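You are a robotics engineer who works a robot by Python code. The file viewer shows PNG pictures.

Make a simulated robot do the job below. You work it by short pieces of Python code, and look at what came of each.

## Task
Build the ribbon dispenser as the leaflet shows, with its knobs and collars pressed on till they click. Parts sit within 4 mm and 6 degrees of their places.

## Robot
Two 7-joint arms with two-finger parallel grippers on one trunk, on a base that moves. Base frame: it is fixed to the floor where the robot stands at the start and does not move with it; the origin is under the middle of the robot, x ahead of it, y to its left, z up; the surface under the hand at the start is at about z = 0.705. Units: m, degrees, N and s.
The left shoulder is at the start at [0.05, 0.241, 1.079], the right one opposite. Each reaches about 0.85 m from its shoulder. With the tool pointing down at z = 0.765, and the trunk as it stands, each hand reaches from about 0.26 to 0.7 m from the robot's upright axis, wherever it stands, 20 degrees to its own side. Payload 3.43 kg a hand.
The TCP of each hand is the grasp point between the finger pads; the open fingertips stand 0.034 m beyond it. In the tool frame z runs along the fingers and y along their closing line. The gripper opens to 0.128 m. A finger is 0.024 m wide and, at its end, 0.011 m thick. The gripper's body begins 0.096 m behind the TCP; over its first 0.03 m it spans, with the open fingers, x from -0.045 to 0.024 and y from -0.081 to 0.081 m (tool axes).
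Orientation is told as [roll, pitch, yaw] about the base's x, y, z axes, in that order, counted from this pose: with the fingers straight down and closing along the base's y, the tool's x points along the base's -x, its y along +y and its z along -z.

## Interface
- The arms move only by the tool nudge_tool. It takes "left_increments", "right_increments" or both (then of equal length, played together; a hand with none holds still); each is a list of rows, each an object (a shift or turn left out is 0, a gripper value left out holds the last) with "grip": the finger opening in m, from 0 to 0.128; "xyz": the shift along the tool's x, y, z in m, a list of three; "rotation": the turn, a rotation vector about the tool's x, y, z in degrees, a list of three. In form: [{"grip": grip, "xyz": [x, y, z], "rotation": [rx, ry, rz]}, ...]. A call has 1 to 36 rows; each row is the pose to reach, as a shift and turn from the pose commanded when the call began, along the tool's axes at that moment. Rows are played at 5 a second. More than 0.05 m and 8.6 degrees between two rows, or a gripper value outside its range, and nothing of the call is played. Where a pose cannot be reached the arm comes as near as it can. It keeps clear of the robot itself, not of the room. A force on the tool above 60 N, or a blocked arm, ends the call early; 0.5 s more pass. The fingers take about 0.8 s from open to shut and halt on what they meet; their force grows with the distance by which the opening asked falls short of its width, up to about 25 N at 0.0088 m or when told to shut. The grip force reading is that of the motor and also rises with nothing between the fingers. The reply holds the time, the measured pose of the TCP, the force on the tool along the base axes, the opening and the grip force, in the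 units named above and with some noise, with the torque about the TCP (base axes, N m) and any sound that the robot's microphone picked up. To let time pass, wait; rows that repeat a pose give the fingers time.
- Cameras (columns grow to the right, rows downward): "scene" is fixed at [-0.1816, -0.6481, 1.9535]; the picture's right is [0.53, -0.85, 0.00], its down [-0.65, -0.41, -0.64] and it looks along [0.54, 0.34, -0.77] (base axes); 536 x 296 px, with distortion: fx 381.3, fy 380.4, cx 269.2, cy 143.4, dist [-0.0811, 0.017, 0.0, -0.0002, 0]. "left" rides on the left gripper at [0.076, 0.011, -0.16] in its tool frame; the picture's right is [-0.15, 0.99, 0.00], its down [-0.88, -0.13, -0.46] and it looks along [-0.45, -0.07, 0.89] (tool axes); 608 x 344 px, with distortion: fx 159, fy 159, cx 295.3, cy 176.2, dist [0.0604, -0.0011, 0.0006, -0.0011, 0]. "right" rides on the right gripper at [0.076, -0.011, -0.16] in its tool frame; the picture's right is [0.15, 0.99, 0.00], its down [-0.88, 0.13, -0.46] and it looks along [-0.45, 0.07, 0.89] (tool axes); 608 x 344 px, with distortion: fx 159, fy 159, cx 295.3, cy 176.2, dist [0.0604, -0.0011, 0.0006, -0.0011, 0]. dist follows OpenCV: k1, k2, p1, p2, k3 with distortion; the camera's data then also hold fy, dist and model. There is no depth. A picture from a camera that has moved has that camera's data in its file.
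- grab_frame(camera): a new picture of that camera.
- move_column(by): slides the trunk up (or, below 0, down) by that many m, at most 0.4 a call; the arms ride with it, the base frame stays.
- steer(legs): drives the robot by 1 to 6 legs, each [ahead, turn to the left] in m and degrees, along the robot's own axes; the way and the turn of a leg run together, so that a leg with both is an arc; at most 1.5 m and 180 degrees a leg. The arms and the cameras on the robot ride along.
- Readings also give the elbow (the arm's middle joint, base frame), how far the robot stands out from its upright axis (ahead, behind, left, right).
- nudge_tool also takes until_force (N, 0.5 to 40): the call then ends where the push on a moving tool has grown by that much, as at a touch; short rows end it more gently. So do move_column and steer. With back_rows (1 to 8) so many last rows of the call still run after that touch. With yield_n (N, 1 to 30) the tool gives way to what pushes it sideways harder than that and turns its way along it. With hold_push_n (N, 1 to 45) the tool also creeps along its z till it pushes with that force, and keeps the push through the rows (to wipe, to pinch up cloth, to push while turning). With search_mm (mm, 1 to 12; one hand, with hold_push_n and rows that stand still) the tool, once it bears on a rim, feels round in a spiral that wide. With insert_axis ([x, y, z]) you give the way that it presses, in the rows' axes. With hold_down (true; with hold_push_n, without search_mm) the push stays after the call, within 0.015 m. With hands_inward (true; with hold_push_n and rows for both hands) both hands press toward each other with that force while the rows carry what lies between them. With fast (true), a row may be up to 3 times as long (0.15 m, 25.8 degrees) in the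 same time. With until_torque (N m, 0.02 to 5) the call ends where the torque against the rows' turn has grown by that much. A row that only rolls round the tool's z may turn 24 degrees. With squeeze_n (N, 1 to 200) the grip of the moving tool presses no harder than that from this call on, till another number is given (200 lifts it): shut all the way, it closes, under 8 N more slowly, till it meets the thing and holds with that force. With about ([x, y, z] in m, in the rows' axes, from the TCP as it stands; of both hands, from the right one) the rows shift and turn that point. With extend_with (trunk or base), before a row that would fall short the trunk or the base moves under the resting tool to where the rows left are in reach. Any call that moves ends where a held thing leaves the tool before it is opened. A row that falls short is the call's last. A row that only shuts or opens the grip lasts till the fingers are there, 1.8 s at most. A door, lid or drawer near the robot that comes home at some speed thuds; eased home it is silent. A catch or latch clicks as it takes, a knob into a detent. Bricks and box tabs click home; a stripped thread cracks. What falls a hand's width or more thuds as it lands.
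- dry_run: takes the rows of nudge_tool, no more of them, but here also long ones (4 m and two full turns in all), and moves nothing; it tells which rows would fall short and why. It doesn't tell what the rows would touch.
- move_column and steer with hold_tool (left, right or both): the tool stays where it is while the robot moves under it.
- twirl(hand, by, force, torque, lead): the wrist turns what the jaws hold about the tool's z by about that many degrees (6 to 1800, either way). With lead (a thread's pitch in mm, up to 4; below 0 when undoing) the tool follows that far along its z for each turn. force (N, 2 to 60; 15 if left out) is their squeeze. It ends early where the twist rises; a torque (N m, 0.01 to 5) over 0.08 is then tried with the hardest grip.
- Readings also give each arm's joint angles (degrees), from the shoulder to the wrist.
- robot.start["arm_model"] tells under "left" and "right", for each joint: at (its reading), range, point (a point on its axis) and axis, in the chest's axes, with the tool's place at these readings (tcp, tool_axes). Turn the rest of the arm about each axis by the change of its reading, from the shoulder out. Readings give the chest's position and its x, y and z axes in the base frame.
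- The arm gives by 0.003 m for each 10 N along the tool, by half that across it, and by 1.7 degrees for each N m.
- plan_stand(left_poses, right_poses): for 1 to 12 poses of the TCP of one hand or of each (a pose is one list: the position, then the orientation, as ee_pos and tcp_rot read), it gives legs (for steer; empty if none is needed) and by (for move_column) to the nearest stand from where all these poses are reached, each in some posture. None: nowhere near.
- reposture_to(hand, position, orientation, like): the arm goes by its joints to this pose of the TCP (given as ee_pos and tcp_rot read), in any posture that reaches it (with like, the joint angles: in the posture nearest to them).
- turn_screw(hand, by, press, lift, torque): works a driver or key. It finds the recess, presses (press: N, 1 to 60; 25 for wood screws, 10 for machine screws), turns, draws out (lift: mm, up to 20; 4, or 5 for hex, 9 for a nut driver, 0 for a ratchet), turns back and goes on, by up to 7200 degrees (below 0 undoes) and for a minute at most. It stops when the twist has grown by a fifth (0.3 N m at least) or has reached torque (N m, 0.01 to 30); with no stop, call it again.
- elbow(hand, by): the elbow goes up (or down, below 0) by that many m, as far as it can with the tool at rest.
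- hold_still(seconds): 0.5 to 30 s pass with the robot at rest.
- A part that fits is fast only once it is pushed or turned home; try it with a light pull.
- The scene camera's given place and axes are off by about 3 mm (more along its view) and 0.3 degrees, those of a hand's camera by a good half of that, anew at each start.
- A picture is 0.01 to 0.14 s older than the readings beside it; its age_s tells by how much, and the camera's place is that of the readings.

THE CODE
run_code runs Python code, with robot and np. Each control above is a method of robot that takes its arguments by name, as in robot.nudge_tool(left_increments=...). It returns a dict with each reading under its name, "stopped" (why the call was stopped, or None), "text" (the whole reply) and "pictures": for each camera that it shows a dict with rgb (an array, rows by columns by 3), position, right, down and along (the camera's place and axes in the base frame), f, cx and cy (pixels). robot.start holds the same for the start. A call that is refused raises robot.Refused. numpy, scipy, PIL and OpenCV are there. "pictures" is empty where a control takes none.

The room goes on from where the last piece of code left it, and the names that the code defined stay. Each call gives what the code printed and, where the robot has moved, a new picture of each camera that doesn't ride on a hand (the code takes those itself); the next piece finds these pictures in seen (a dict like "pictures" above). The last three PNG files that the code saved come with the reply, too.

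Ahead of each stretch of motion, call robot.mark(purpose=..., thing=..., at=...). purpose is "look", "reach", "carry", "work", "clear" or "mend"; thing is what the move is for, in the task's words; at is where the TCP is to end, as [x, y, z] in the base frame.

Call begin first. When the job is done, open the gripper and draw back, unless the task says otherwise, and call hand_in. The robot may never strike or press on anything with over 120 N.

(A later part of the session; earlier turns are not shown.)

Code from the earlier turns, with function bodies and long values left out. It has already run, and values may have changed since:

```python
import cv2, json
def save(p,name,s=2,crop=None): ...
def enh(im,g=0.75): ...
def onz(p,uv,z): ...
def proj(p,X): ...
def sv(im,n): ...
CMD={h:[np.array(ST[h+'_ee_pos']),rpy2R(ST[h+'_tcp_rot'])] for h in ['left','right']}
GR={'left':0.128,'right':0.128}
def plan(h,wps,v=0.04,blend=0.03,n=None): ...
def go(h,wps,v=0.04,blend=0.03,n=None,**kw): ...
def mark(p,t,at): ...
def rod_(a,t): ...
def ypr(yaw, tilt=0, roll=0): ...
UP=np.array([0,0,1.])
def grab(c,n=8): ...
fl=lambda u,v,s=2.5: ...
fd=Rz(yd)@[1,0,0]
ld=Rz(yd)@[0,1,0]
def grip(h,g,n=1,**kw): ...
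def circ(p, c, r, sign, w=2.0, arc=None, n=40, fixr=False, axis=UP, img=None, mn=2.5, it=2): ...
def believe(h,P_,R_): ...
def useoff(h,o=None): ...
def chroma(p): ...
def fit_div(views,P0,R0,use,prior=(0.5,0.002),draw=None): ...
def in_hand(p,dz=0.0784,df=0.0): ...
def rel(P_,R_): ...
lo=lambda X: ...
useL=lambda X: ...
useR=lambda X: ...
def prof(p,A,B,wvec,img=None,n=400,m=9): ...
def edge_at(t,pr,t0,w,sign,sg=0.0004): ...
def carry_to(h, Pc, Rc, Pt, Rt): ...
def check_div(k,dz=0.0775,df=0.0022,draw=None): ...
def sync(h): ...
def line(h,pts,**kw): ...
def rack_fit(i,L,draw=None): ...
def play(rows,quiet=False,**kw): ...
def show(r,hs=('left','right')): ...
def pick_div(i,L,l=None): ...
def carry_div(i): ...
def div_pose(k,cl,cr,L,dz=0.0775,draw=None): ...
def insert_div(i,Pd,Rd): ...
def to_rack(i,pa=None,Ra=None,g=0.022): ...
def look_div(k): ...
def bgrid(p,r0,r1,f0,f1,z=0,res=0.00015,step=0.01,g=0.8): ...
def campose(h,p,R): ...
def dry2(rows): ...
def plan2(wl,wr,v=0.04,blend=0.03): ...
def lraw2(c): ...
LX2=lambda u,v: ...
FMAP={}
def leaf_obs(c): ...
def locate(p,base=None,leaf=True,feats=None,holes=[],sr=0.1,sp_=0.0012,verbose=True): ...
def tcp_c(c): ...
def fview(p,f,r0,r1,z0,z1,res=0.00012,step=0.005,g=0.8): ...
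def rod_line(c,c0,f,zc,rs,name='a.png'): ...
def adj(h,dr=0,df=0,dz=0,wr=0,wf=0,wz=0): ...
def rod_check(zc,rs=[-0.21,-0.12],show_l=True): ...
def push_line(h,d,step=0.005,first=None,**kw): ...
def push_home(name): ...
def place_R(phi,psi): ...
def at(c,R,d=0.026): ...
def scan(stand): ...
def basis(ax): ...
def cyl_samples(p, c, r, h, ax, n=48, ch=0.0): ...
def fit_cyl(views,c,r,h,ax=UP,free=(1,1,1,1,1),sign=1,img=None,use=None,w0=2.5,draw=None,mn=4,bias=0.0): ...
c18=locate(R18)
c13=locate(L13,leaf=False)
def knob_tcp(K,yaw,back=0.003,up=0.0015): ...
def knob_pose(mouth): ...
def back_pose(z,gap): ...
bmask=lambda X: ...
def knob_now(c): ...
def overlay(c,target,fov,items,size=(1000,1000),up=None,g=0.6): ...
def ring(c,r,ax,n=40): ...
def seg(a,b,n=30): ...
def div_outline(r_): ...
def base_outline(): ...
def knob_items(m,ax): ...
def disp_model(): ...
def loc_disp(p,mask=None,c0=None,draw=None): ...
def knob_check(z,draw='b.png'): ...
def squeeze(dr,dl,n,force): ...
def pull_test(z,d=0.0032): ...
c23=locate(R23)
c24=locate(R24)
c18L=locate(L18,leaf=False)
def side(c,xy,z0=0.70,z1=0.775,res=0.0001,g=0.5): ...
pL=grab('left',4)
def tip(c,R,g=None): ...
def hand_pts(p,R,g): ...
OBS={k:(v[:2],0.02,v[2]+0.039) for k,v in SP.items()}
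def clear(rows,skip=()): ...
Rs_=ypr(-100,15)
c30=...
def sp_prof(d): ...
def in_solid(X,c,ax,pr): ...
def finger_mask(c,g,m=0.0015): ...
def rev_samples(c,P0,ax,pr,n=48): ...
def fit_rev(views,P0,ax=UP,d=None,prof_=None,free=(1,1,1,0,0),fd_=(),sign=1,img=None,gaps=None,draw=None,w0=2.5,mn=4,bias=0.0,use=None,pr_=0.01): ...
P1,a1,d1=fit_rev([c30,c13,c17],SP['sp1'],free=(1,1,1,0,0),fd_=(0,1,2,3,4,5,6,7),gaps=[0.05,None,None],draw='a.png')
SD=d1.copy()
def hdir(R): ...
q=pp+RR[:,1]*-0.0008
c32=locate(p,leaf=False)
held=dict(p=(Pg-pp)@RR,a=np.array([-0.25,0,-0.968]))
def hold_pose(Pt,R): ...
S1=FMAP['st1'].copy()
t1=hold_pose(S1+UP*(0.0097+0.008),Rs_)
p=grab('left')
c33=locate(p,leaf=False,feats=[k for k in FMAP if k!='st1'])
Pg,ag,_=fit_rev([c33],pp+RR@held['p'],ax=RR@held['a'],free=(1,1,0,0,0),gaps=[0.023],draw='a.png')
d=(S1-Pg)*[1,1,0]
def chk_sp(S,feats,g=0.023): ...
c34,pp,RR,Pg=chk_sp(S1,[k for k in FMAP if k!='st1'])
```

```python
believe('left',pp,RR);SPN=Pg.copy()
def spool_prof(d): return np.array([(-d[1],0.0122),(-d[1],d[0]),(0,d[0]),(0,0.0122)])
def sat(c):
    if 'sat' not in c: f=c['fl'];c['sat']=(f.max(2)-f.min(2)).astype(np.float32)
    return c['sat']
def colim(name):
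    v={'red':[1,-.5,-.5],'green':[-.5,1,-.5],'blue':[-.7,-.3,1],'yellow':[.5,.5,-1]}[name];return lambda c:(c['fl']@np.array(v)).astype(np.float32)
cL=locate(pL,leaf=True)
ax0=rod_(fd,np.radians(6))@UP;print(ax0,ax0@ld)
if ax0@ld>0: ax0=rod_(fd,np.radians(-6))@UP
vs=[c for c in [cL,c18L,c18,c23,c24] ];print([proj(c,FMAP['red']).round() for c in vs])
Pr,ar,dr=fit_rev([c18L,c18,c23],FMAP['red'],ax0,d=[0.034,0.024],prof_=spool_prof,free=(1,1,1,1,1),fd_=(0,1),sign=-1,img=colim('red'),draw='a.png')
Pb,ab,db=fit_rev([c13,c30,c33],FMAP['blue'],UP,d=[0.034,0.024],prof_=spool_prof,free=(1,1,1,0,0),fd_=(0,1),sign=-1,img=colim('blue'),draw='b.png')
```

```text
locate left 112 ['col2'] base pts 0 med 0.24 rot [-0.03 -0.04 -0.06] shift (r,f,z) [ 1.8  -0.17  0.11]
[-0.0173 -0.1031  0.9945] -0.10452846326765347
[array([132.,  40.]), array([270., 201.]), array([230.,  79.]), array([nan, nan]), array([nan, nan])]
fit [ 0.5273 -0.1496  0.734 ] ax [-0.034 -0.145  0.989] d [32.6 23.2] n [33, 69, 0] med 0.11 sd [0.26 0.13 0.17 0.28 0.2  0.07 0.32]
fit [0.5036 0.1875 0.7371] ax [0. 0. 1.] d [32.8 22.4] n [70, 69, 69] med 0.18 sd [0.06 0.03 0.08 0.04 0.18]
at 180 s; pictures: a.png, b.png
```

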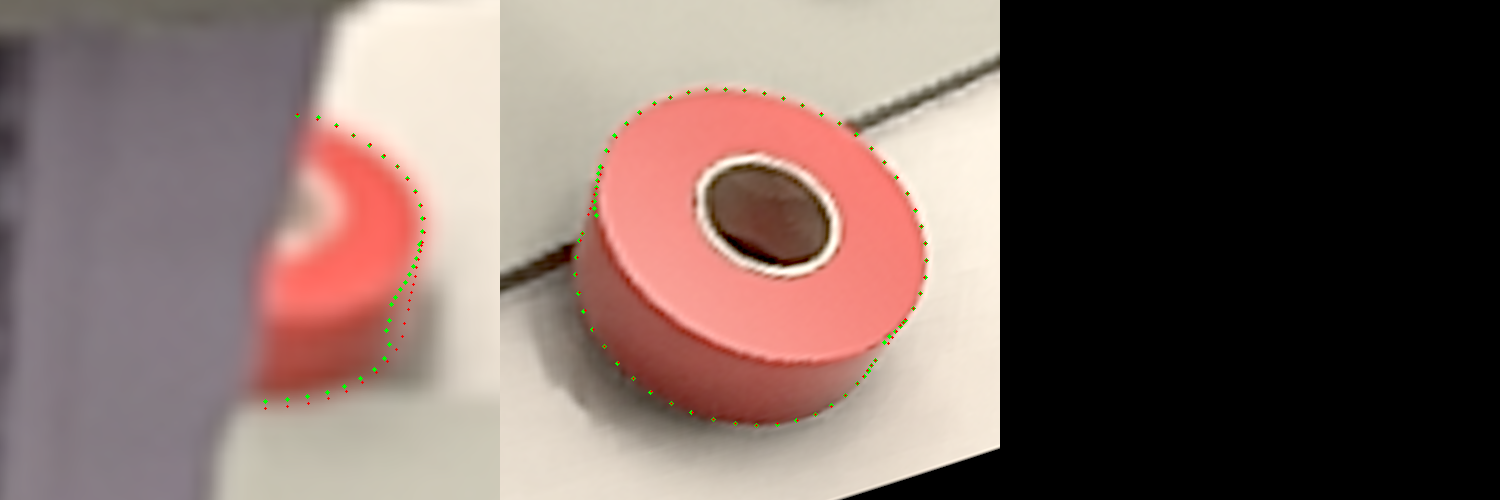

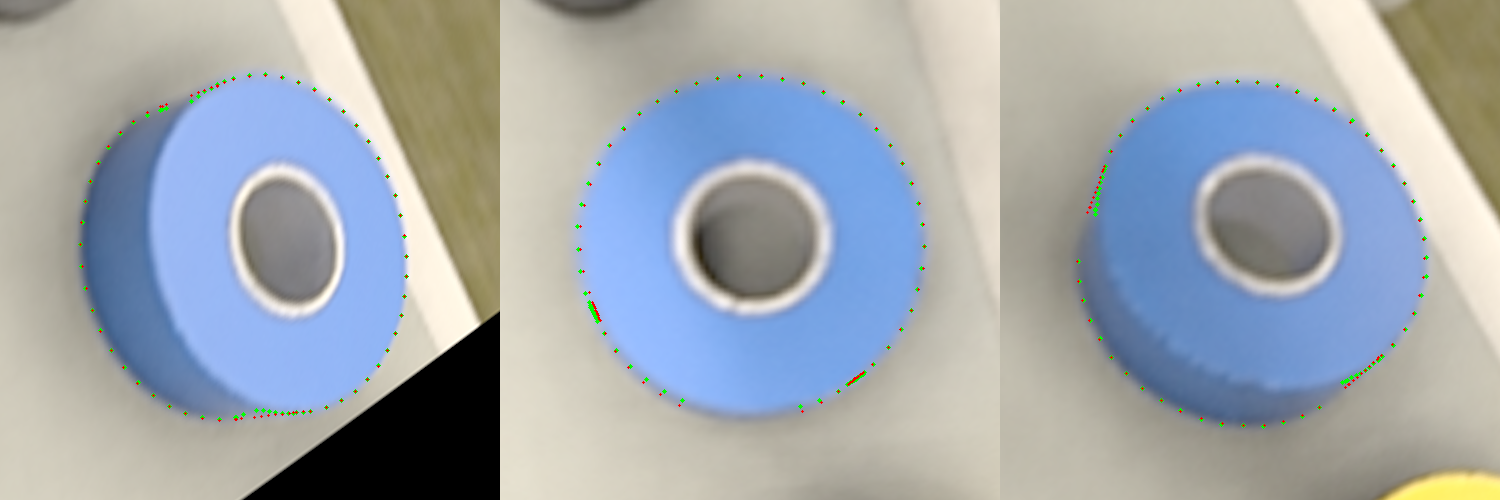

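```python
del OBS['sp1'];OBS['st']=(S1[:2],0.012,0.762)
Rr=ypr(-99.5,5)
pp,RR=CMD['left']
mark('clear','spindle',pp+UP*0.05)
r=grip('left',0.04)
useoff('left');pp,RR=CMD['left']
hv=tip(Pr+UP*0.02,Rr,0.09)
w=[(pp+UP*0.055,RR,0.045),(hv[0]+[0.005,0.04,0.03],Rr,0.09),hv]
rows={'left':plan('left',w,0.045,0.035)}
print(clear(rows['left'][2:]),len(rows['left']))
if dry2(rows):
    mark('reach','red spool',hv[0]);r=play(rows)
    p=grab('left');c35=locate(p,leaf=True,feats=[k for k in FMAP if k not in('st1','red')])
    save(p['rgb'][::-1,::-1].copy(),'l.png',2.5)
    print(tcp_c(c35)[0]-CMD['left'][0])
    Pr,ar,dr=fit_rev([c35,c18],Pr,ar,d=[0.033,0.0235],prof_=spool_prof,free=(1,1,1,1,1),fd_=(0,1),sign=-1,img=colim('red'),draw='a.png',gaps=[0.09,None])
```

```text
left pos [0.5818, 0.1215, 0.7623] rot [0.1, -14.8, -100.5] F [-0.1, -0.4, -0.6] T [-0.01, -0.02, 0.0] gap 0.0403 gf 0.2 J [65, 78, -80, 116, 91, -71, -57]
  t 180.4 []
{'red': 21, 'green': 45, 'st': 44, 'z': 53} 9
every row is in reach
left pos [0.5275, -0.1493, 0.7892] rot [0.0, -5.2, -99.6] F [-0.7, 0.1, -0.3] T [0.0, 0.0, 0.01] gap 0.0896 gf 0.1 J [74, 25, -85, 116, 76, -89, -2]
  t 183.2 []
locate left 33 ['col2'] base pts 0 med 0.19 rot [-0.01  0.   -0.02] shift (r,f,z) [2.09 0.7  1.24]
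[-0.001  -0.0031  0.0016]
fit [ 0.5263 -0.15    0.7346] ax [-0.047 -0.146  0.988] d [32.4 22.8] n [71, 69] med 0.11 sd [0.09 0.08 0.14 0.22 0.18 0.05 0.27]
at 183 s; pictures: scene, l.png, a.png
```

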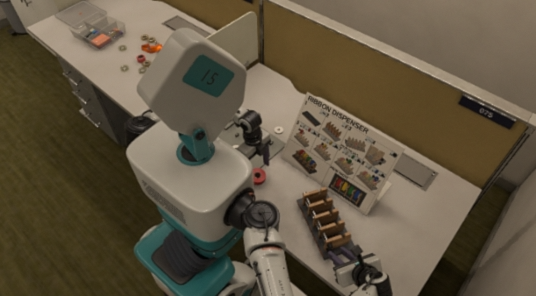

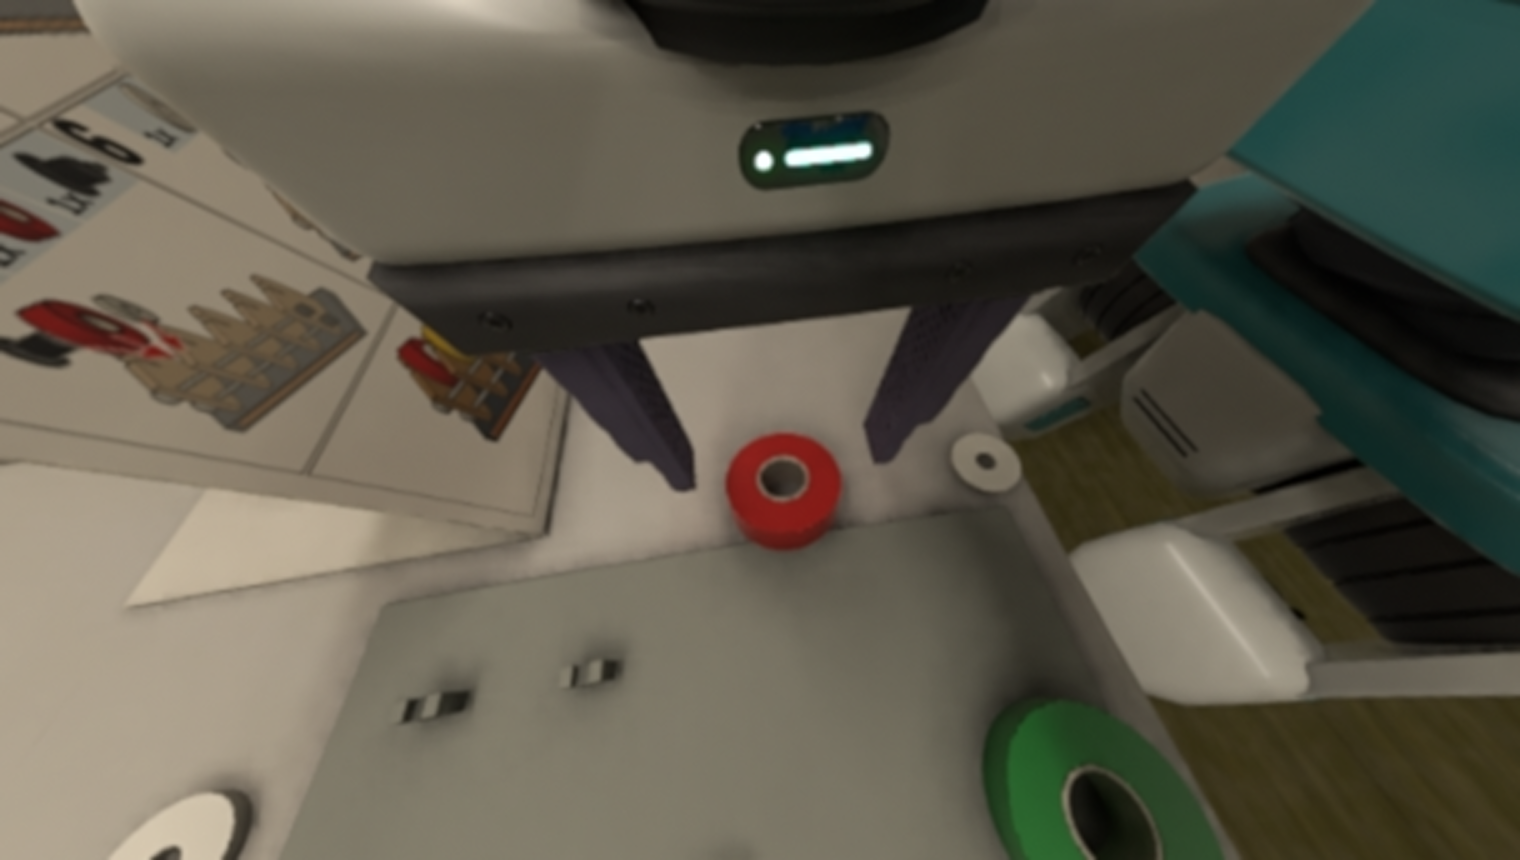

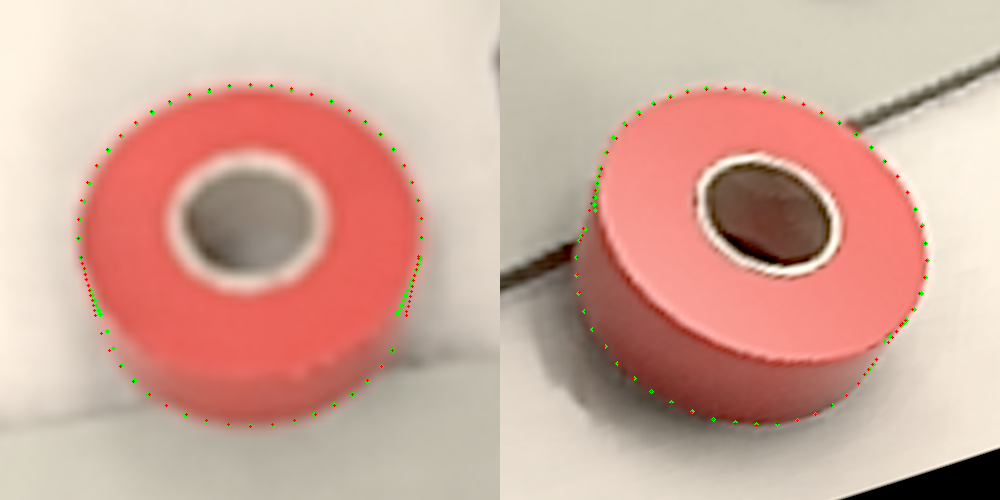

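```python
E=[onz(c35,fl(u,v),0.7137) for u,v in[(400,603),(600,565),(900,518),(1000,508)]];print([(round(e@fd,4),round(e@ld,4)) for e in E],(Pr-ar*0.024)@ld)
believe('left',*tcp_c(c35))
tg=tip(Pr-ar*0.018+hdir(Rr)*0.002,Rr,0.08)
mark('reach','red spool',tg[0])
r=go('left',[(tg[0]+UP*0.025,Rr,0.085),tg],v=0.02,blend=0.01)
p=grab('left');c36=locate(p,leaf=True,feats=[k for k in FMAP if k not in('st1','red')]);pp,RR=tcp_c(c36)
P_,a_,_=fit_rev([c36],Pr,ar,d=dr,prof_=spool_prof,free=(1,1,0,0,0),sign=-1,img=colim('red'),gaps=[0.08],draw='a.png')
o=circ(c36,Pr,0.0122,1,2.0,axis=ar);print(o)
print('spool in tool',((P_-ar*0.009-pp)@RR*1000).round(1),(pp-tg[0]).round(4))
```

```text
[(np.float64(0.7463), np.float64(-0.0336)), (np.float64(0.6496), np.float64(-0.0348)), (np.float64(0.4792), np.float64(-0.0344)), (np.float64(0.4208), np.float64(-0.032))] -0.05742694799401565
left pos [0.5269, -0.1433, 0.7503] rot [0.0, -4.6, -99.1] F [0.1, 0.1, 0.3] T [0.01, -0.02, 0.02] gap 0.0801 gf 0.0 J [70, 25, -89, 115, 70, -86, -3]
  t 184.0 []
locate left 18 ['col2'] base pts 0 med 0.31 rot [ 0.05 -0.08 -0.05] shift (r,f,z) [-0.17  0.51 -0.28]
fit [ 0.5262 -0.1499  0.7346] ax [-0.047 -0.146  0.988] d  n [69] med 0.11 sd [0.06 0.07]
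(array([ 0.5264, -0.15  ,  0.7346]), np.float64(0.012169360772558117), np.float64(0.09378461952575178), np.float64(1.0))
spool in tool [-2.5  0.8 24.3] [-0.0008  0.0023 -0.001 ]
at 184 s; pictures: scene, a.png
```

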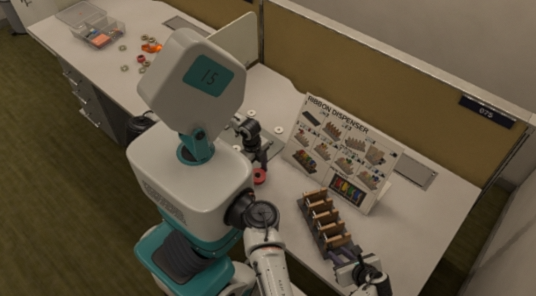

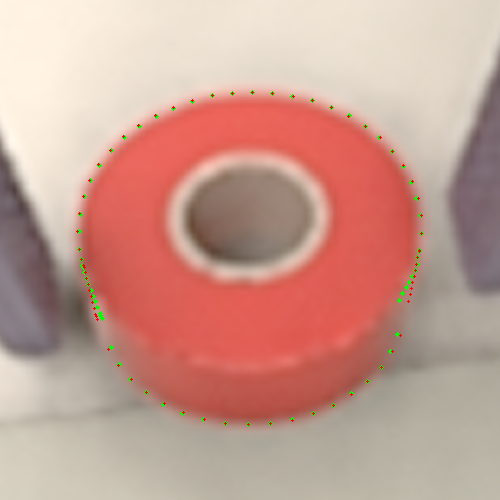

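```python
believe('left',pp,RR)
q=pp+RR@[-0.002,0.0008,0];q[2]=pp[2]
r=play({'left':[(q,RR,GR['left']),(q,RR,0.0)]})
p=grab('left');c37=locate(p,leaf=True,feats=[k for k in FMAP if k not in('st1','red')]);pp,RR=tcp_c(c37)
ar2=UP*np.cos(np.radians(7.8))-ld*np.sin(np.radians(7.8))
o=circ(c37,Pr,0.0122,1,2.0,axis=ar2);print(o)
a_=ar2@RR;a_[1]=0;a_/=np.linalg.norm(a_)
held=dict(p=(o[0]-pp)@RR,a=a_);print(held,ar2@RR)
P_,a_,_=fit_rev([c37],o[0],ar2,d=dr,prof_=spool_prof,free=(1,1,0,1,1),sign=-1,img=colim('red'),gaps=[0.065],draw='a.png')
del FMAP['red'];del OBS['red']
def level(yaw):
    # tool orientation that stands the held axis upright
    return ypr(yaw,np.degrees(np.arctan2(-held['a'][0],-held['a'][2])))
print(level(-100)@held['a'])
```

```text
left pos [0.5275, -0.1449, 0.7499] rot [0.1, -4.7, -99.1] F [0.2, -0.7, -0.1] T [0.0, -0.01, -0.01] gap 0.0645 gf 24.9 J [70, 25, -89, 115, 71, -86, -3]
  t 185.4 []
locate left 18 ['col2'] base pts 0 med 0.25 rot [ 0.01 -0.06 -0.  ] shift (r,f,z) [1.69 0.57 1.45]
(array([ 0.5264, -0.1496,  0.7346]), np.float64(0.012122993530998223), np.float64(0.08429040654840292), np.float64(1.0))
{'p': array([-0.0027, -0.0004,  0.0164]), 'a': array([-0.215 ,  0.    , -0.9766])} [-0.215   0.0008 -0.9766]
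fit [ 0.5266 -0.1496  0.7346] ax [-0.02  -0.155  0.988] d  n [38] med 0.05 sd [0.36 0.18 0.67 0.3 ]
[-0. -0.  1.]
at 185 s; pictures: scene, a.png
```

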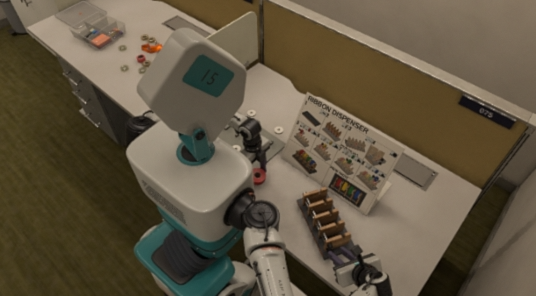

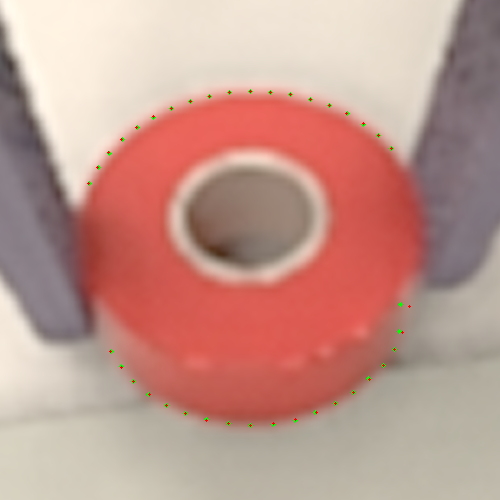

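```python
believe('left',pp,RR);useoff('left');pp,RR=CMD['left']
held['a']=np.array([-0.22,0,-0.9755])
Rl=level(-100)
t1=hold_pose(np.r_[SPN[:2],0.7248+0.0366+0.010+0.024],Rl)
w=[(pp+UP*0.05,RR),(t1[0]+[-0.01,-0.07,0.012],Rl),(t1[0]+UP*0.008,Rl),t1]
mark('carry','red spool',t1[0]-UP*0.046)
r=go('left',w,v=0.04,blend=0.035)
F_=lambda:[k for k in FMAP if k!='st1']
p=grab('left');c38=locate(p,leaf=False,feats=F_());pp,RR=tcp_c(c38)
o=circ(c38,pp+RR@held['p'],0.0122,1,2.0,axis=RR@held['a']);print(o,((o[0]-pp)@RR*1000).round(1),RR@held['a'])
sv(overlay(c38,SPN+UP*0.03,45,[(ring(SPN,SD[0],UP),(0,255,0)),(ring(SPN-UP*SD[1],SD[0],UP),(0,255,0)),(ring(o[0],0.0122,RR@held['a']),(0,0,255)),(ring(o[0]-RR@held['a']*0.024,0.0328,RR@held['a']),(0,0,255))],up=np.array(c38['down'])),'b.png')
```

```text
left pos [0.5773, 0.1199, 0.8112] rot [-0.3, -12.6, -100.0] F [-0.5, -0.1, -1.2] T [0.0, 0.0, 0.02] gap 0.0645 gf 25.2 J [68, 78, -75, 120, 93, -80, -53]
  t 187.9 []
locate left 6 ['col1', 'st2', 'st3', 'col3', 'col4', 'blue'] base pts 0 med 0.97 rot [-0.05  0.1   0.04] shift (r,f,z) [ 1.02 -1.91  1.14]
(array([0.5758, 0.1138, 0.7965]), np.float64(0.012062429133669597), np.float64(0.09973152661751818), np.float64(0.95)) [-2.8 -0.4 16.4] [ 0.0031 -0.001   1.    ]
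at 188 s; pictures: scene, b.png
```

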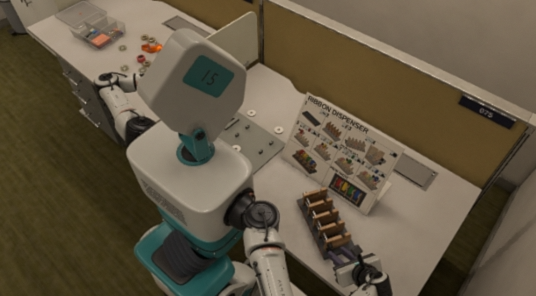

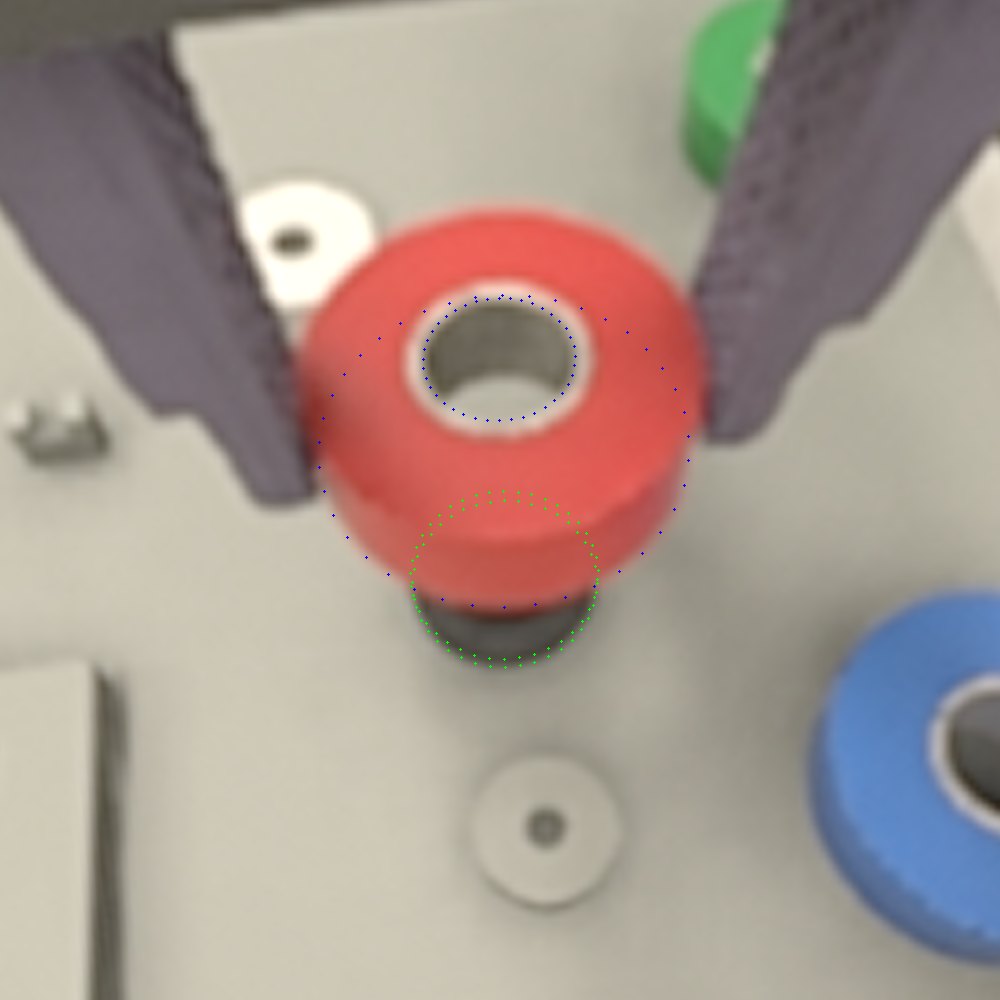

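```python
believe('left',pp,RR);held['p']=(o[0]-pp)@RR
d=(SPN-o[0])*[1,1,0];H=o[0][2]-(SPN[2]+0.024)
r=line('left',[pp+d-UP*z for z in np.r_[np.linspace(0.005,H-0.002,9),H+0.002]],until_force=3)
def chk_spool(feats):
    p=grab('left');c=locate(p,leaf=False,feats=feats);pp,RR=tcp_c(c)
    T=pp+RR@held['p'];a=RR@held['a'];print('top',T.round(4),'rel',(T-SPN).round(4),a.round(3))
    sv(overlay(c,SPN+UP*0.02,40,[(ring(SPN+UP*(SD[3]+SD[5]+SD[7]),SD[6],UP,16),(0,255,0)),(ring(T,0.0122,a),(0,0,255)),(ring(T-a*0.024,0.0328,a),(0,0,255))],(800,800),up=np.array(c['down'])),'b.png');return c,pp,RR
c39,pp,RR=chk_spool(F_())
```

```text
left pos [0.5816, 0.123, 0.765] rot [-0.2, -12.6, -100.0] F [0.1, -0.3, 0.8] T [0.0, 0.01, 0.04] gap 0.0645 gf 25.0 J [63, 76, -77, 117, 89, -73, -54]
  t 190.6 ["stopped in row 10 (left hand): the force on the tool changed by as much as was asked; the commanded pose now lies on the row's line, as far along as the tool got"]
locate left 6 ['col1', 'st2', 'st3', 'col3', 'col4', 'blue'] base pts 0 med 1.26 rot [-0.07  0.1   0.13] shift (r,f,z) [ 0.83 -1.73  1.52]
top [0.5782 0.1164 0.7494] rel [0.0008 0.0008 0.0246] [-0.    -0.002  1.   ]
at 191 s; pictures: scene, b.png
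```

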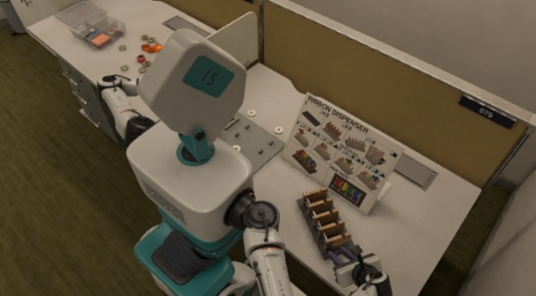

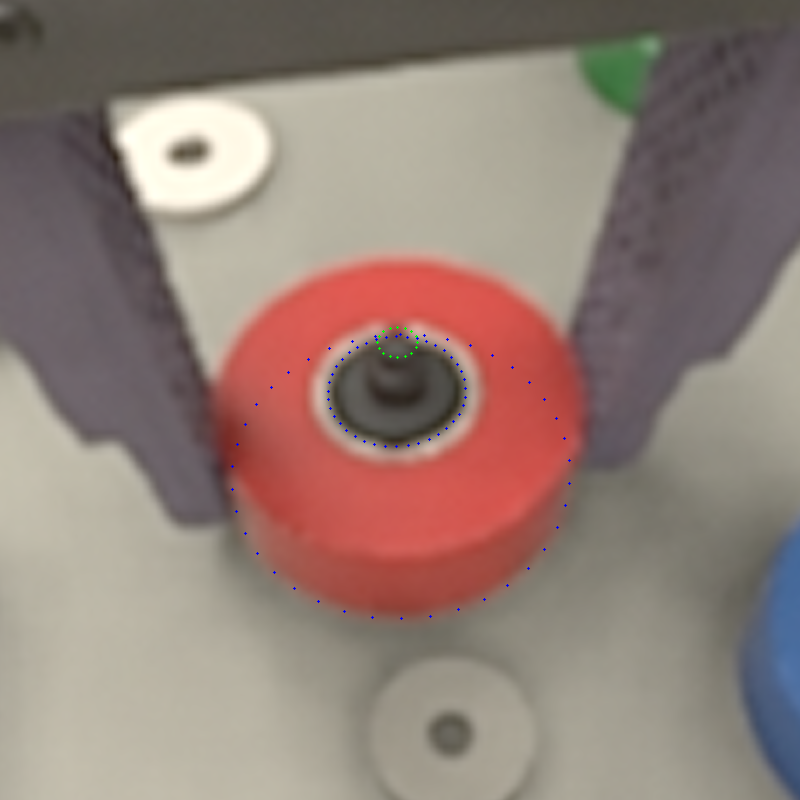

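```python
believe('left',pp,RR);OBS['st']=(S1[:2],0.034,0.751);OBS['stp']=(S1[:2],0.006,0.762)
mark('clear','red spool',pp+UP*0.045)
r=grip('left',0.08)
pp,RR=CMD['left'];Rc_=ypr(-99.5,0)
hv=tip(FMAP['col1']+UP*0.018,Rc_,0.062)
w=[(pp+UP*0.04-ld*0.012,RR,0.08),(hv[0]+UP*0.03+ld*0.02,Rc_,0.07),hv]
rows={'left':plan('left',w,0.035,0.03)}
print(clear(rows['left'][2:]),len(rows['left']))
if dry2(rows):
    mark('reach','collar',hv[0]);r=play(rows)
    p=grab('left');c40=locate(p,leaf=False,feats=F_());pp,RR=tcp_c(c40)
    save(p['rgb'][::-1,::-1].copy(),'l.png',2.5)
    print(pp-CMD['left'][0])
    print(circ(c40,FMAP['col1'],0.0055,1),circ(c40,FMAP['col1'],0.0205,-1))
```

```text
left pos [0.5814, 0.1236, 0.7652] rot [-0.3, -12.6, -100.0] F [0.3, 1.3, -0.2] T [-0.01, 0.01, 0.01] gap 0.0796 gf 0.1 J [63, 76, -77, 117, 89, -73, -55]
  t 191.4 []
{'st': 19, 'stp': 35, 'z': 39} 6
every row is in reach
left pos [0.5988, 0.0085, 0.7721] rot [0.0, -0.3, -99.5] F [0.4, 0.0, -0.6] T [0.0, 0.01, 0.0] gap 0.0673 gf 0.0 J [69, 49, -79, 116, 75, -91, -27]
  t 193.6 []
locate left 4 ['col1', 'col3', 'col4', 'green'] base pts 0 med 0.67 rot [-0.09  0.02  0.09] shift (r,f,z) [ 1.5  -1.19  0.99]
[-0.0005  0.0001 -0.001 ]
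(array([0.5985, 0.0072, 0.7209]), np.float64(0.005608643441265224), np.float64(0.02435998999220556), np.float64(1.0)) (array([0.5986, 0.0071, 0.7209]), np.float64(0.020100140237539886), np.float64(0.016445534736187928), np.float64(1.0))
at 194 s; pictures: scene, l.png
```

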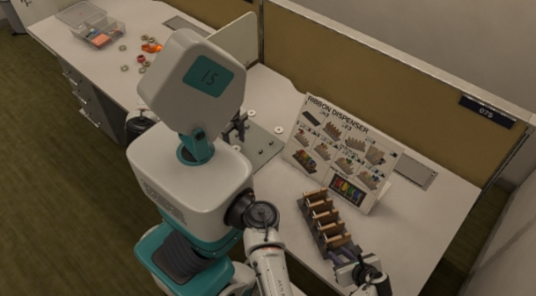

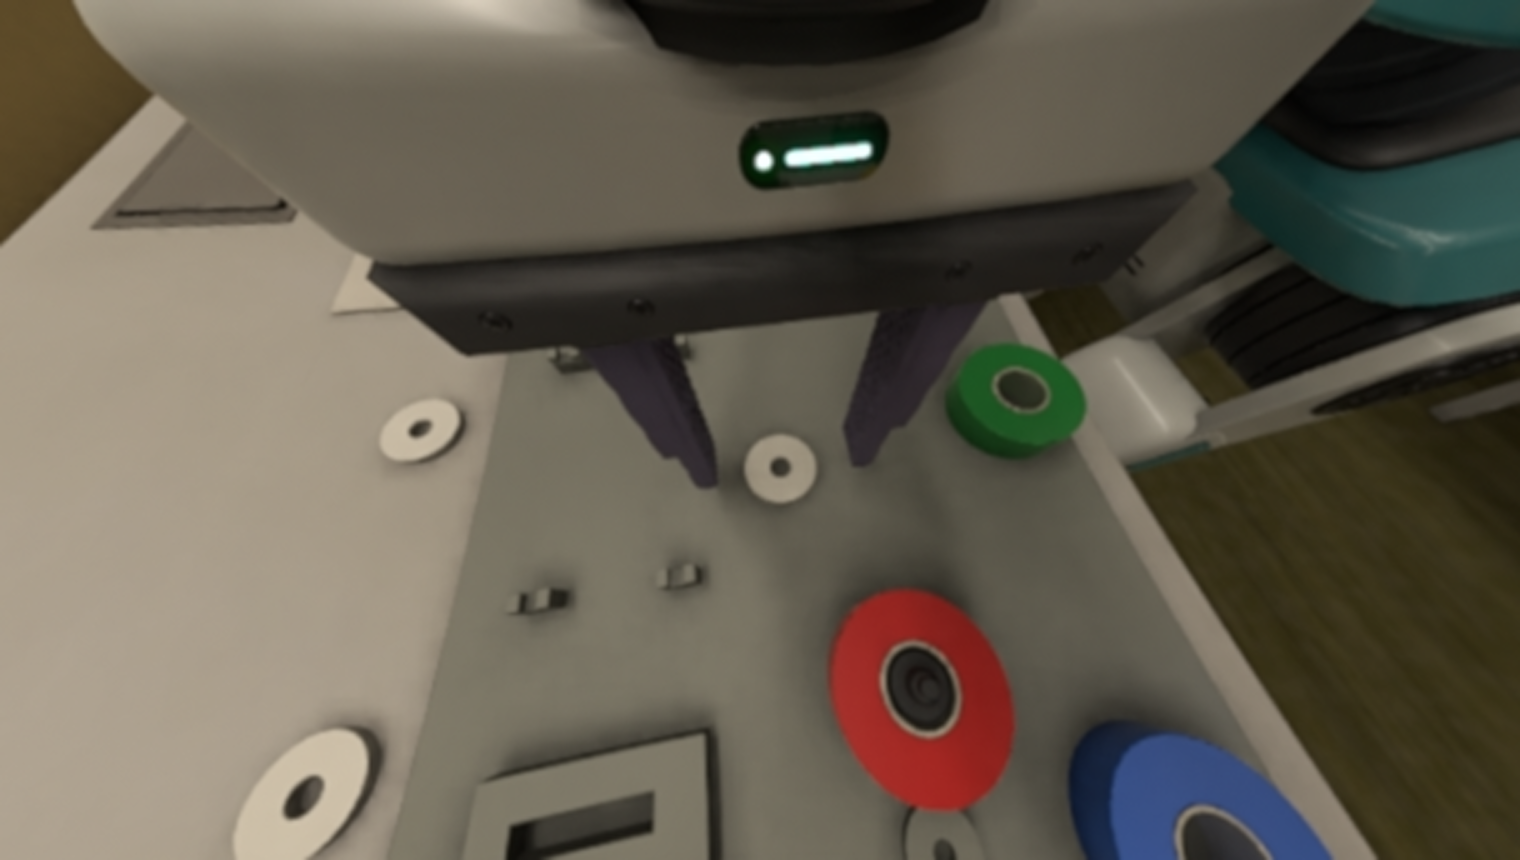

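```python
ob=circ(c40,SPN+UP*0.0243,0.0122,1);print('bore',ob)
sv(overlay(c40,SPN+UP*0.03,16,[(ring(SPN+UP*(SD[3]+SD[5]+SD[7]),SD[6],UP,16),(0,255,0)),(ring(SPN+UP*(SD[3]),SD[4],UP,24),(255,0,0)),(ring(ob[0],ob[1],UP),(0,0,255))],(700,700),up=np.array(c40['down']),g=0.4),'b.png')
Cc=circ(c40,FMAP['col1'],0.0201,-1)[0]
believe('left',pp,RR)
tg=tip(Cc-UP*0.0043,Rc_,0.052)
mark('reach','collar',tg[0])
r=play({'left':[(tg[0]+UP*z,Rc_,0.052) for z in (0.015,0.007,0.002,0)]},until_force=4)
p=grab('left');c41=locate(p,leaf=False,feats=F_());pp,RR=tcp_c(c41)
o=circ(c41,Cc,0.0201,-1);print(o,'collar in tool',((o[0]-pp)@RR*1000).round(1),RR[:,2])
sv(overlay(c41,Cc,30,[],(700,700),up=np.array(c41['down'])),'a.png')
```

```text
bore (array([0.5788, 0.1161, 0.7491]), np.float64(0.012526501827515893), np.float64(0.0722269603521879), np.float64(1.0))
left pos [0.5995, 0.0076, 0.7514] rot [-0.3, 0.1, -99.5] F [-0.2, -0.2, -0.5] T [-0.04, -0.04, -0.01] gap 0.0525 gf 0.0 J [68, 48, -82, 114, 74, -88, -27]
  t 194.9 []
locate left 3 ['col1', 'col4', 'green'] base pts 0 med 0.45 rot [-0.04  0.03  0.12] shift (r,f,z) [1.73 0.08 1.77]
(array([0.5985, 0.0072, 0.7209]), np.float64(0.020148514246173668), np.float64(0.09084826155312123), np.float64(1.0)) collar in tool [ 0.4  0.4 31.3] [-0.0024  0.0019 -1.    ]
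at 195 s; pictures: scene, b.png, a.png
```

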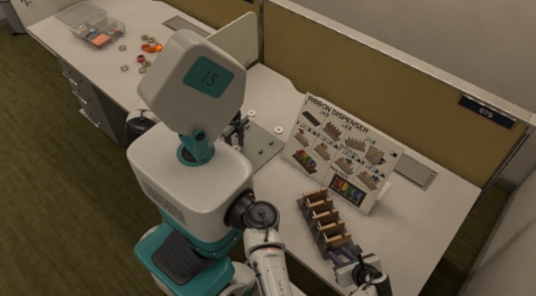

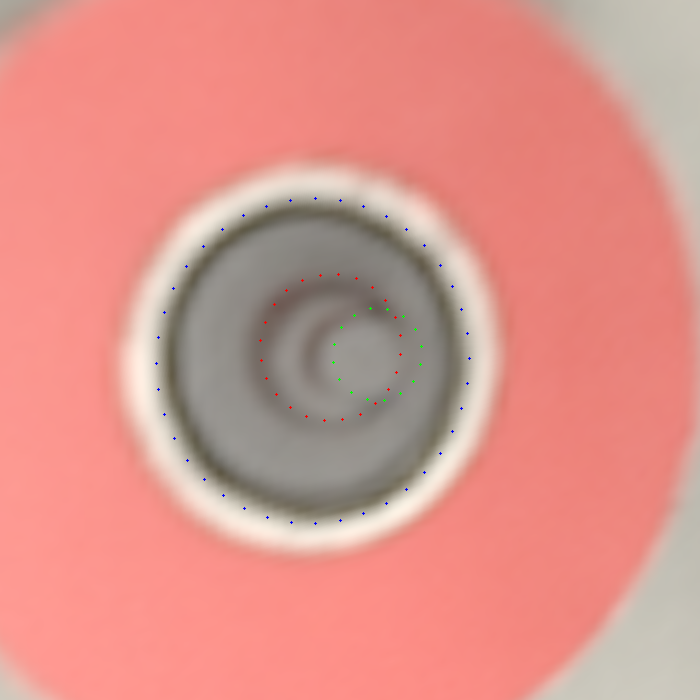

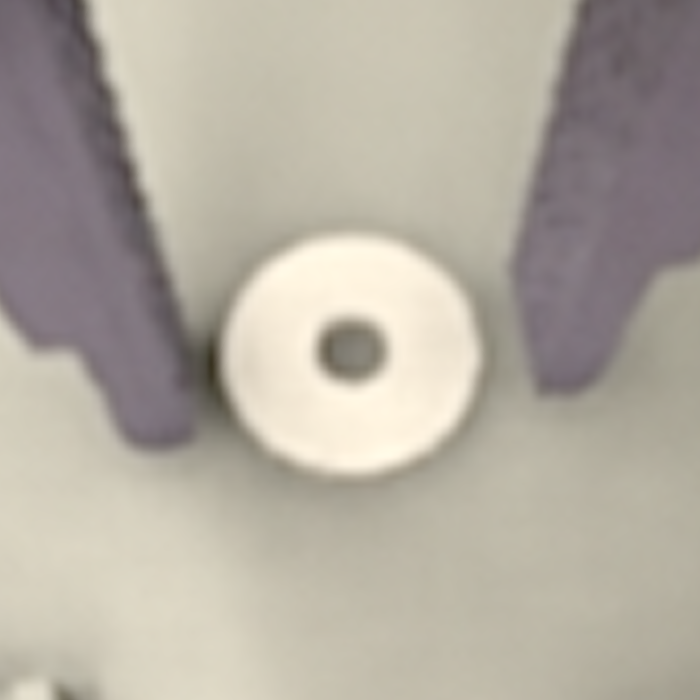

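```python
believe('left',pp,RR)
q=pp+RR@[0.0003,0.0003,0.002]
r=play({'left':[(q,RR,GR['left']),(q,RR,0.0)]})
p=grab('left');c42=locate(p,leaf=False,feats=[k for k in F_() if k!='col1']);pp,RR=tcp_c(c42)
o=circ(c42,Cc,0.0055,1);print(o,'collar in tool',((o[0]-pp)@RR*1000).round(1))
held=dict(p=(o[0]-pp)@RR,a=UP@RR)
sv(overlay(c42,Cc,30,[],(700,700),up=np.array(c41['down'])),'a.png')
```

```text
left pos [0.6014, 0.0076, 0.7504] rot [-0.1, 0.1, -99.3] F [0.2, 0.2, -0.7] T [0.01, 0.02, -0.02] gap 0.0384 gf 25.0 J [68, 48, -82, 114, 73, -88, -27]
  t 196.3 []
locate left 3 ['col3', 'col4', 'green'] base pts 0 med 0.43 rot [-0.1   0.02  0.17] shift (r,f,z) [ 1.6  -0.1   1.63]
(array([0.5989, 0.0072, 0.7209]), np.float64(0.005623956886222746), np.float64(0.00906242774291019), np.float64(1.0)) collar in tool [-0.1 -0.3 29.7]
at 196 s; pictures: scene, a.png
```

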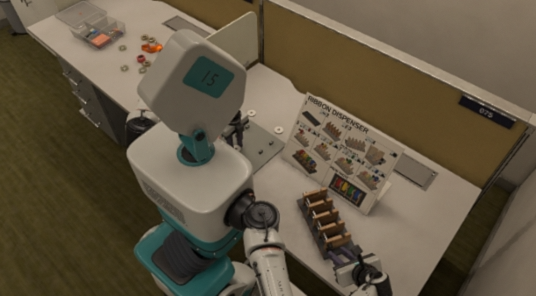

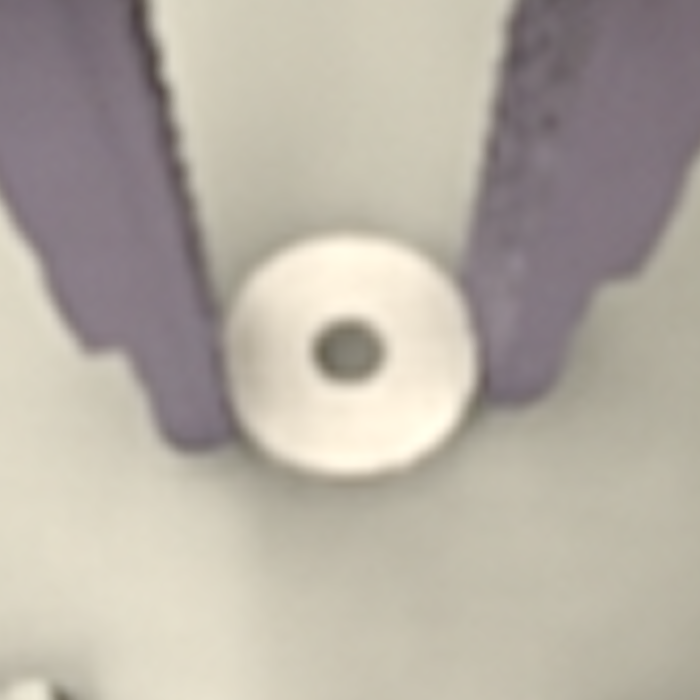

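```python
del FMAP['col1'];believe('left',pp,RR)
SPN[:2]=[0.5782,0.1158]
Rl=RR.copy()
t1=hold_pose(np.r_[SPN[:2],0.7614+0.0065+0.005],Rl)
mark('carry','collar',t1[0]-UP*0.016)
r=go('left',[(pp+UP*0.055+ld*0.01,Rl),(t1[0]+UP*0.012-ld*0.01,Rl),t1],v=0.03,blend=0.025)
p=grab('left');c43=locate(p,leaf=False,feats=F_());pp,RR=tcp_c(c43)
o=circ(c43,pp+RR@held['p'],0.0055,1,axis=RR@held['a']);print(o,((o[0]-pp)@RR*1000).round(1),RR@held['a'])
o2=circ(c43,pp+RR@held['p'],0.0201,-1,axis=RR@held['a']);print(o2)
sv(overlay(c43,SPN+UP*0.035,30,[(ring(ob[0],0.0125,UP),(0,0,255)),(ring(ob[0],0.0328,UP),(0,0,255)),(ring(SPN+UP*(SD[3]+SD[5]+SD[7]),SD[6],UP,16),(0,255,0))],up=np.array(c43['down'])),'b.png')
```

```text
left pos [0.5783, 0.1166, 0.8014] rot [-0.1, 0.2, -99.4] F [0.5, 0.1, -0.1] T [-0.01, -0.03, -0.03] gap 0.0384 gf 25.7 J [70, 70, -76, 124, 81, -89, -40]
  t 198.1 []
locate left 5 ['st2', 'st3', 'col3', 'blue', 'yellow'] base pts 0 med 0.74 rot [-0.01  0.04  0.01] shift (r,f,z) [ 3.62 -1.19  1.27]
(array([0.5771, 0.1156, 0.7725]), np.float64(0.0053767955010535825), np.float64(0.016984740085737478), np.float64(1.0)) [-0.2 -0.3 29.7] [-0.     -0.0013  1.    ]
(array([0.5774, 0.1164, 0.7725]), np.float64(0.020474022819569906), np.float64(0.2484632645930559), np.float64(1.0))
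at 198 s; pictures: scene, b.png
```

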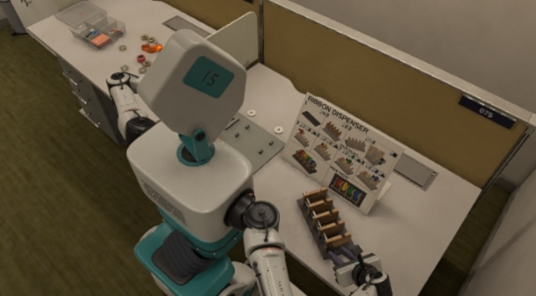

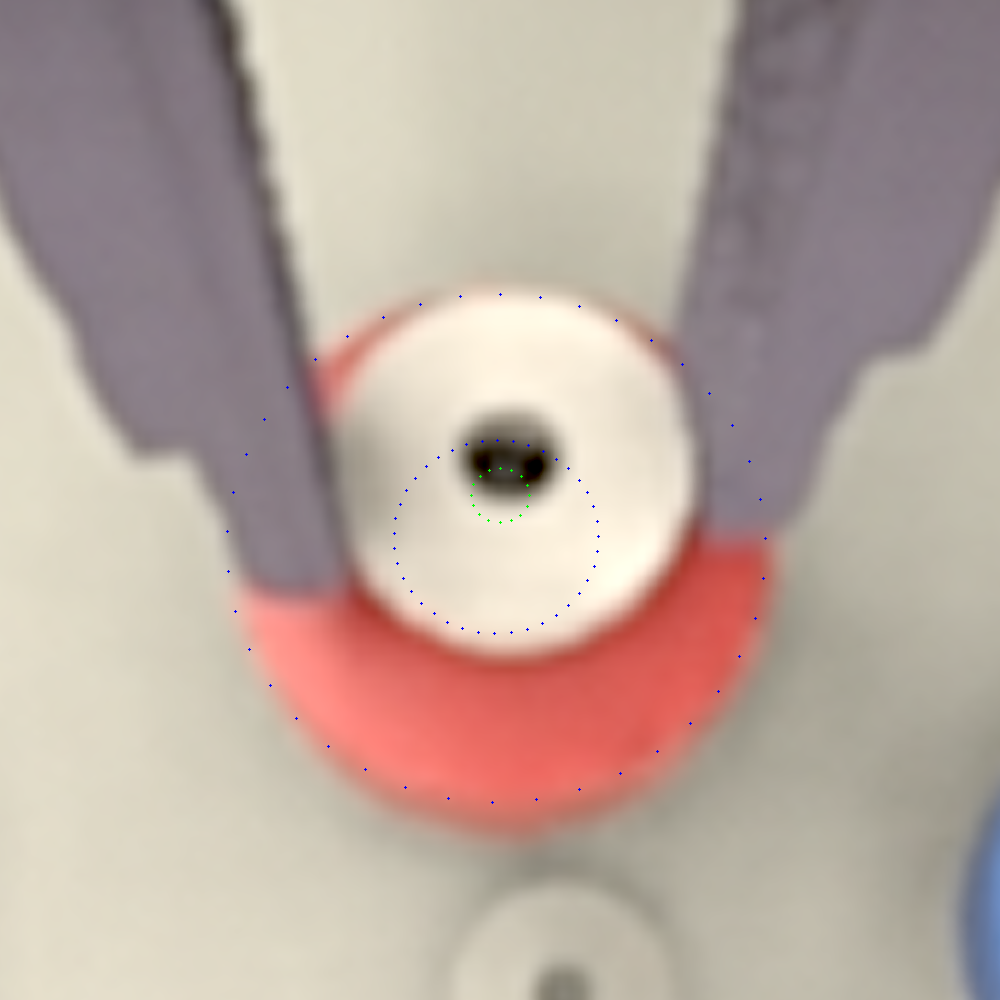

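```python
believe('left',pp,RR)
d=np.array([0.0007,0.0001,0])
mark('work','collar',pp+d-UP*0.017)
r=line('left',[pp+d-UP*z for z in (0.003,0.006,0.009,0.0115,0.014,0.016,0.018,0.020,0.022)],until_force=14)
def chk_col(feats):
    p=grab('left');c=locate(p,leaf=False,feats=feats);pp,RR=tcp_c(c)
    T=pp+RR@held['p'];a=RR@held['a'];print('top',T.round(4),'rel',(T-SPN).round(4),a.round(3))
    o=circ(c,T,0.0201,-1,axis=a);print('rim',o,None if o is None else ((o[0]-pp)@RR*1000).round(1))
    sv(overlay(c,SPN+UP*0.03,26,[(ring(SPN+UP*(SD[3]+SD[5]+SD[7]),SD[6],UP,16),(0,255,0)),(ring(T,0.0201,a),(0,0,255))],(800,800),up=np.array(c['down'])),'b.png');return c,pp,RR
c44,pp,RR=chk_col(F_())
```

```text
left pos [0.5801, 0.1162, 0.7863] rot [-0.2, 0.2, -99.4] F [-1.9, 0.3, 2.7] T [0.01, 0.1, 0.0] gap 0.0384 gf 25.1 J [68, 70, -77, 123, 80, -88, -40]
  t 200.6 ['heard: snap', "stopped in row 9 (left hand): the force on the tool changed by as much as was asked; the commanded pose now lies on the row's line, as far along as the tool got"]
locate left 5 ['st2', 'st3', 'col3', 'blue', 'yellow'] base pts 0 med 0.83 rot [ 0.02  0.08 -0.06] shift (r,f,z) [ 1.77 -0.39  0.98]
top [0.5783 0.1155 0.7576] rel [ 0.0001 -0.0003  0.0329] [0.001 0.    1.   ]
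rim (array([0.5783, 0.1156, 0.7576]), np.float64(0.020346841680939132), np.float64(0.1729184537972411), np.float64(1.0)) [ 0.1 -0.3 29.7]
at 201 s; pictures: scene, b.png
```

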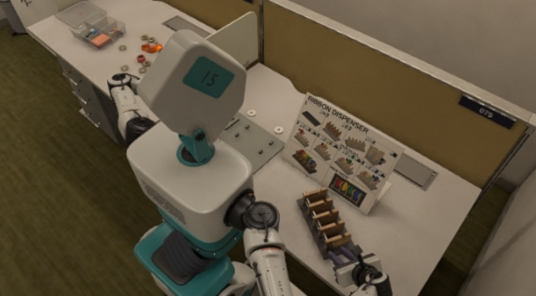

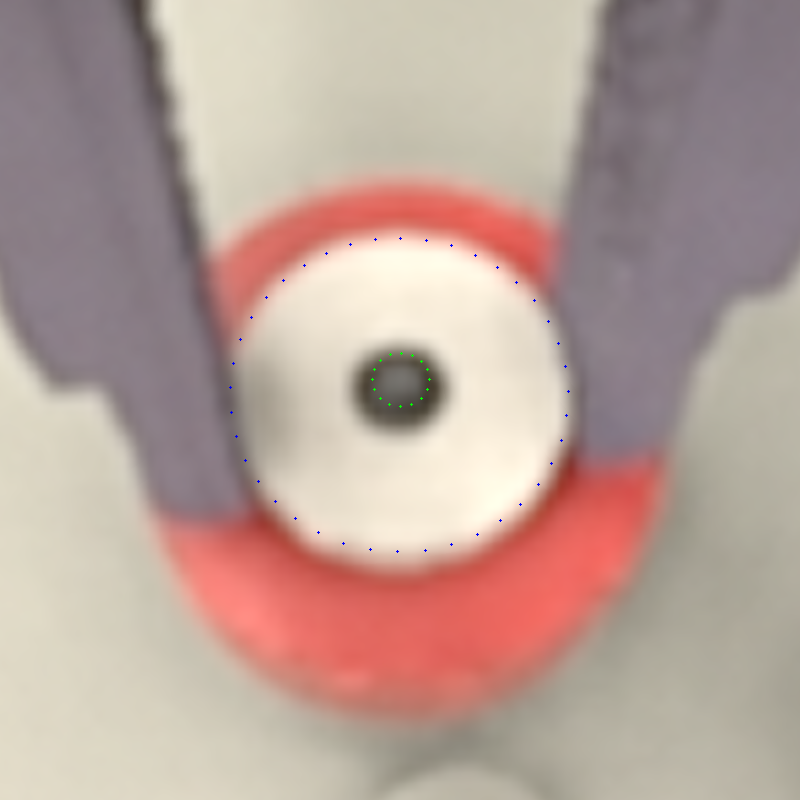

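```python
believe('left',pp,RR);p_seat=pp.copy()
def spool_vs_tool(c,name):
    pp,RR=tcp_c(c);T=pp+RR@held['p']-UP*0.008
    P_,_,_=fit_rev([c],T,UP,d=[0.0325,0.023],prof_=spool_prof,free=(1,1,0,0,0),sign=-1,img=colim(name),gaps=[0.0385],use=lambda c,X,N:np.ones(len(X),bool))
    return ((P_-pp)@RR*1000).round(2)
mark('work','collar',pp+UP*0.004)
r=line('left',[pp+UP*0.002,pp+UP*0.004])
c45,pp,RR=chk_col(F_())
print(spool_vs_tool(c44,'red'),spool_vs_tool(c45,'red'))
cr=lambda c:cv2.resize(c['rgb'][::-1,::-1][140:240,265:365],None,fx=7,fy=7,interpolation=cv2.INTER_CUBIC)
a,b=cr(c44),cr(c45);sv(np.hstack([enh(a),enh(b),np.clip(128+3*(b.astype(int)-a),0,255).astype(np.uint8)]),'a.png')
```

```text
left pos [0.5795, 0.1161, 0.7891] rot [-0.2, 0.2, -99.3] F [0.0, -1.0, -1.7] T [-0.01, -0.01, 0.0] gap 0.0384 gf 24.4 J [68, 70, -77, 123, 80, -88, -40]
  t 201.3 []
locate left 5 ['st2', 'st3', 'col3', 'blue', 'yellow'] base pts 0 med 0.89 rot [ 0.02  0.11 -0.  ] shift (r,f,z) [ 0.95 -1.77  1.02]
top [0.5776 0.1162 0.7604] rel [-0.0006  0.0004  0.0357] [-0.  0.  1.]
rim (array([0.5776, 0.1163, 0.7604]), np.float64(0.020394959689192575), np.float64(0.17575913205878874), np.float64(1.0)) [ 0.  -0.3 29.7]
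fit [0.5778 0.116  0.7496] ax [0. 0. 1.] d  n [47] med 0.11 sd [0.11 0.09]
fit [0.5772 0.1164 0.7524] ax [0. 0. 1.] d  n [48] med 0.21 sd [0.12 0.09]
[ 0.34 -0.76 37.72] [ 0.06 -0.73 37.72]
at 201 s; pictures: scene, b.png
```

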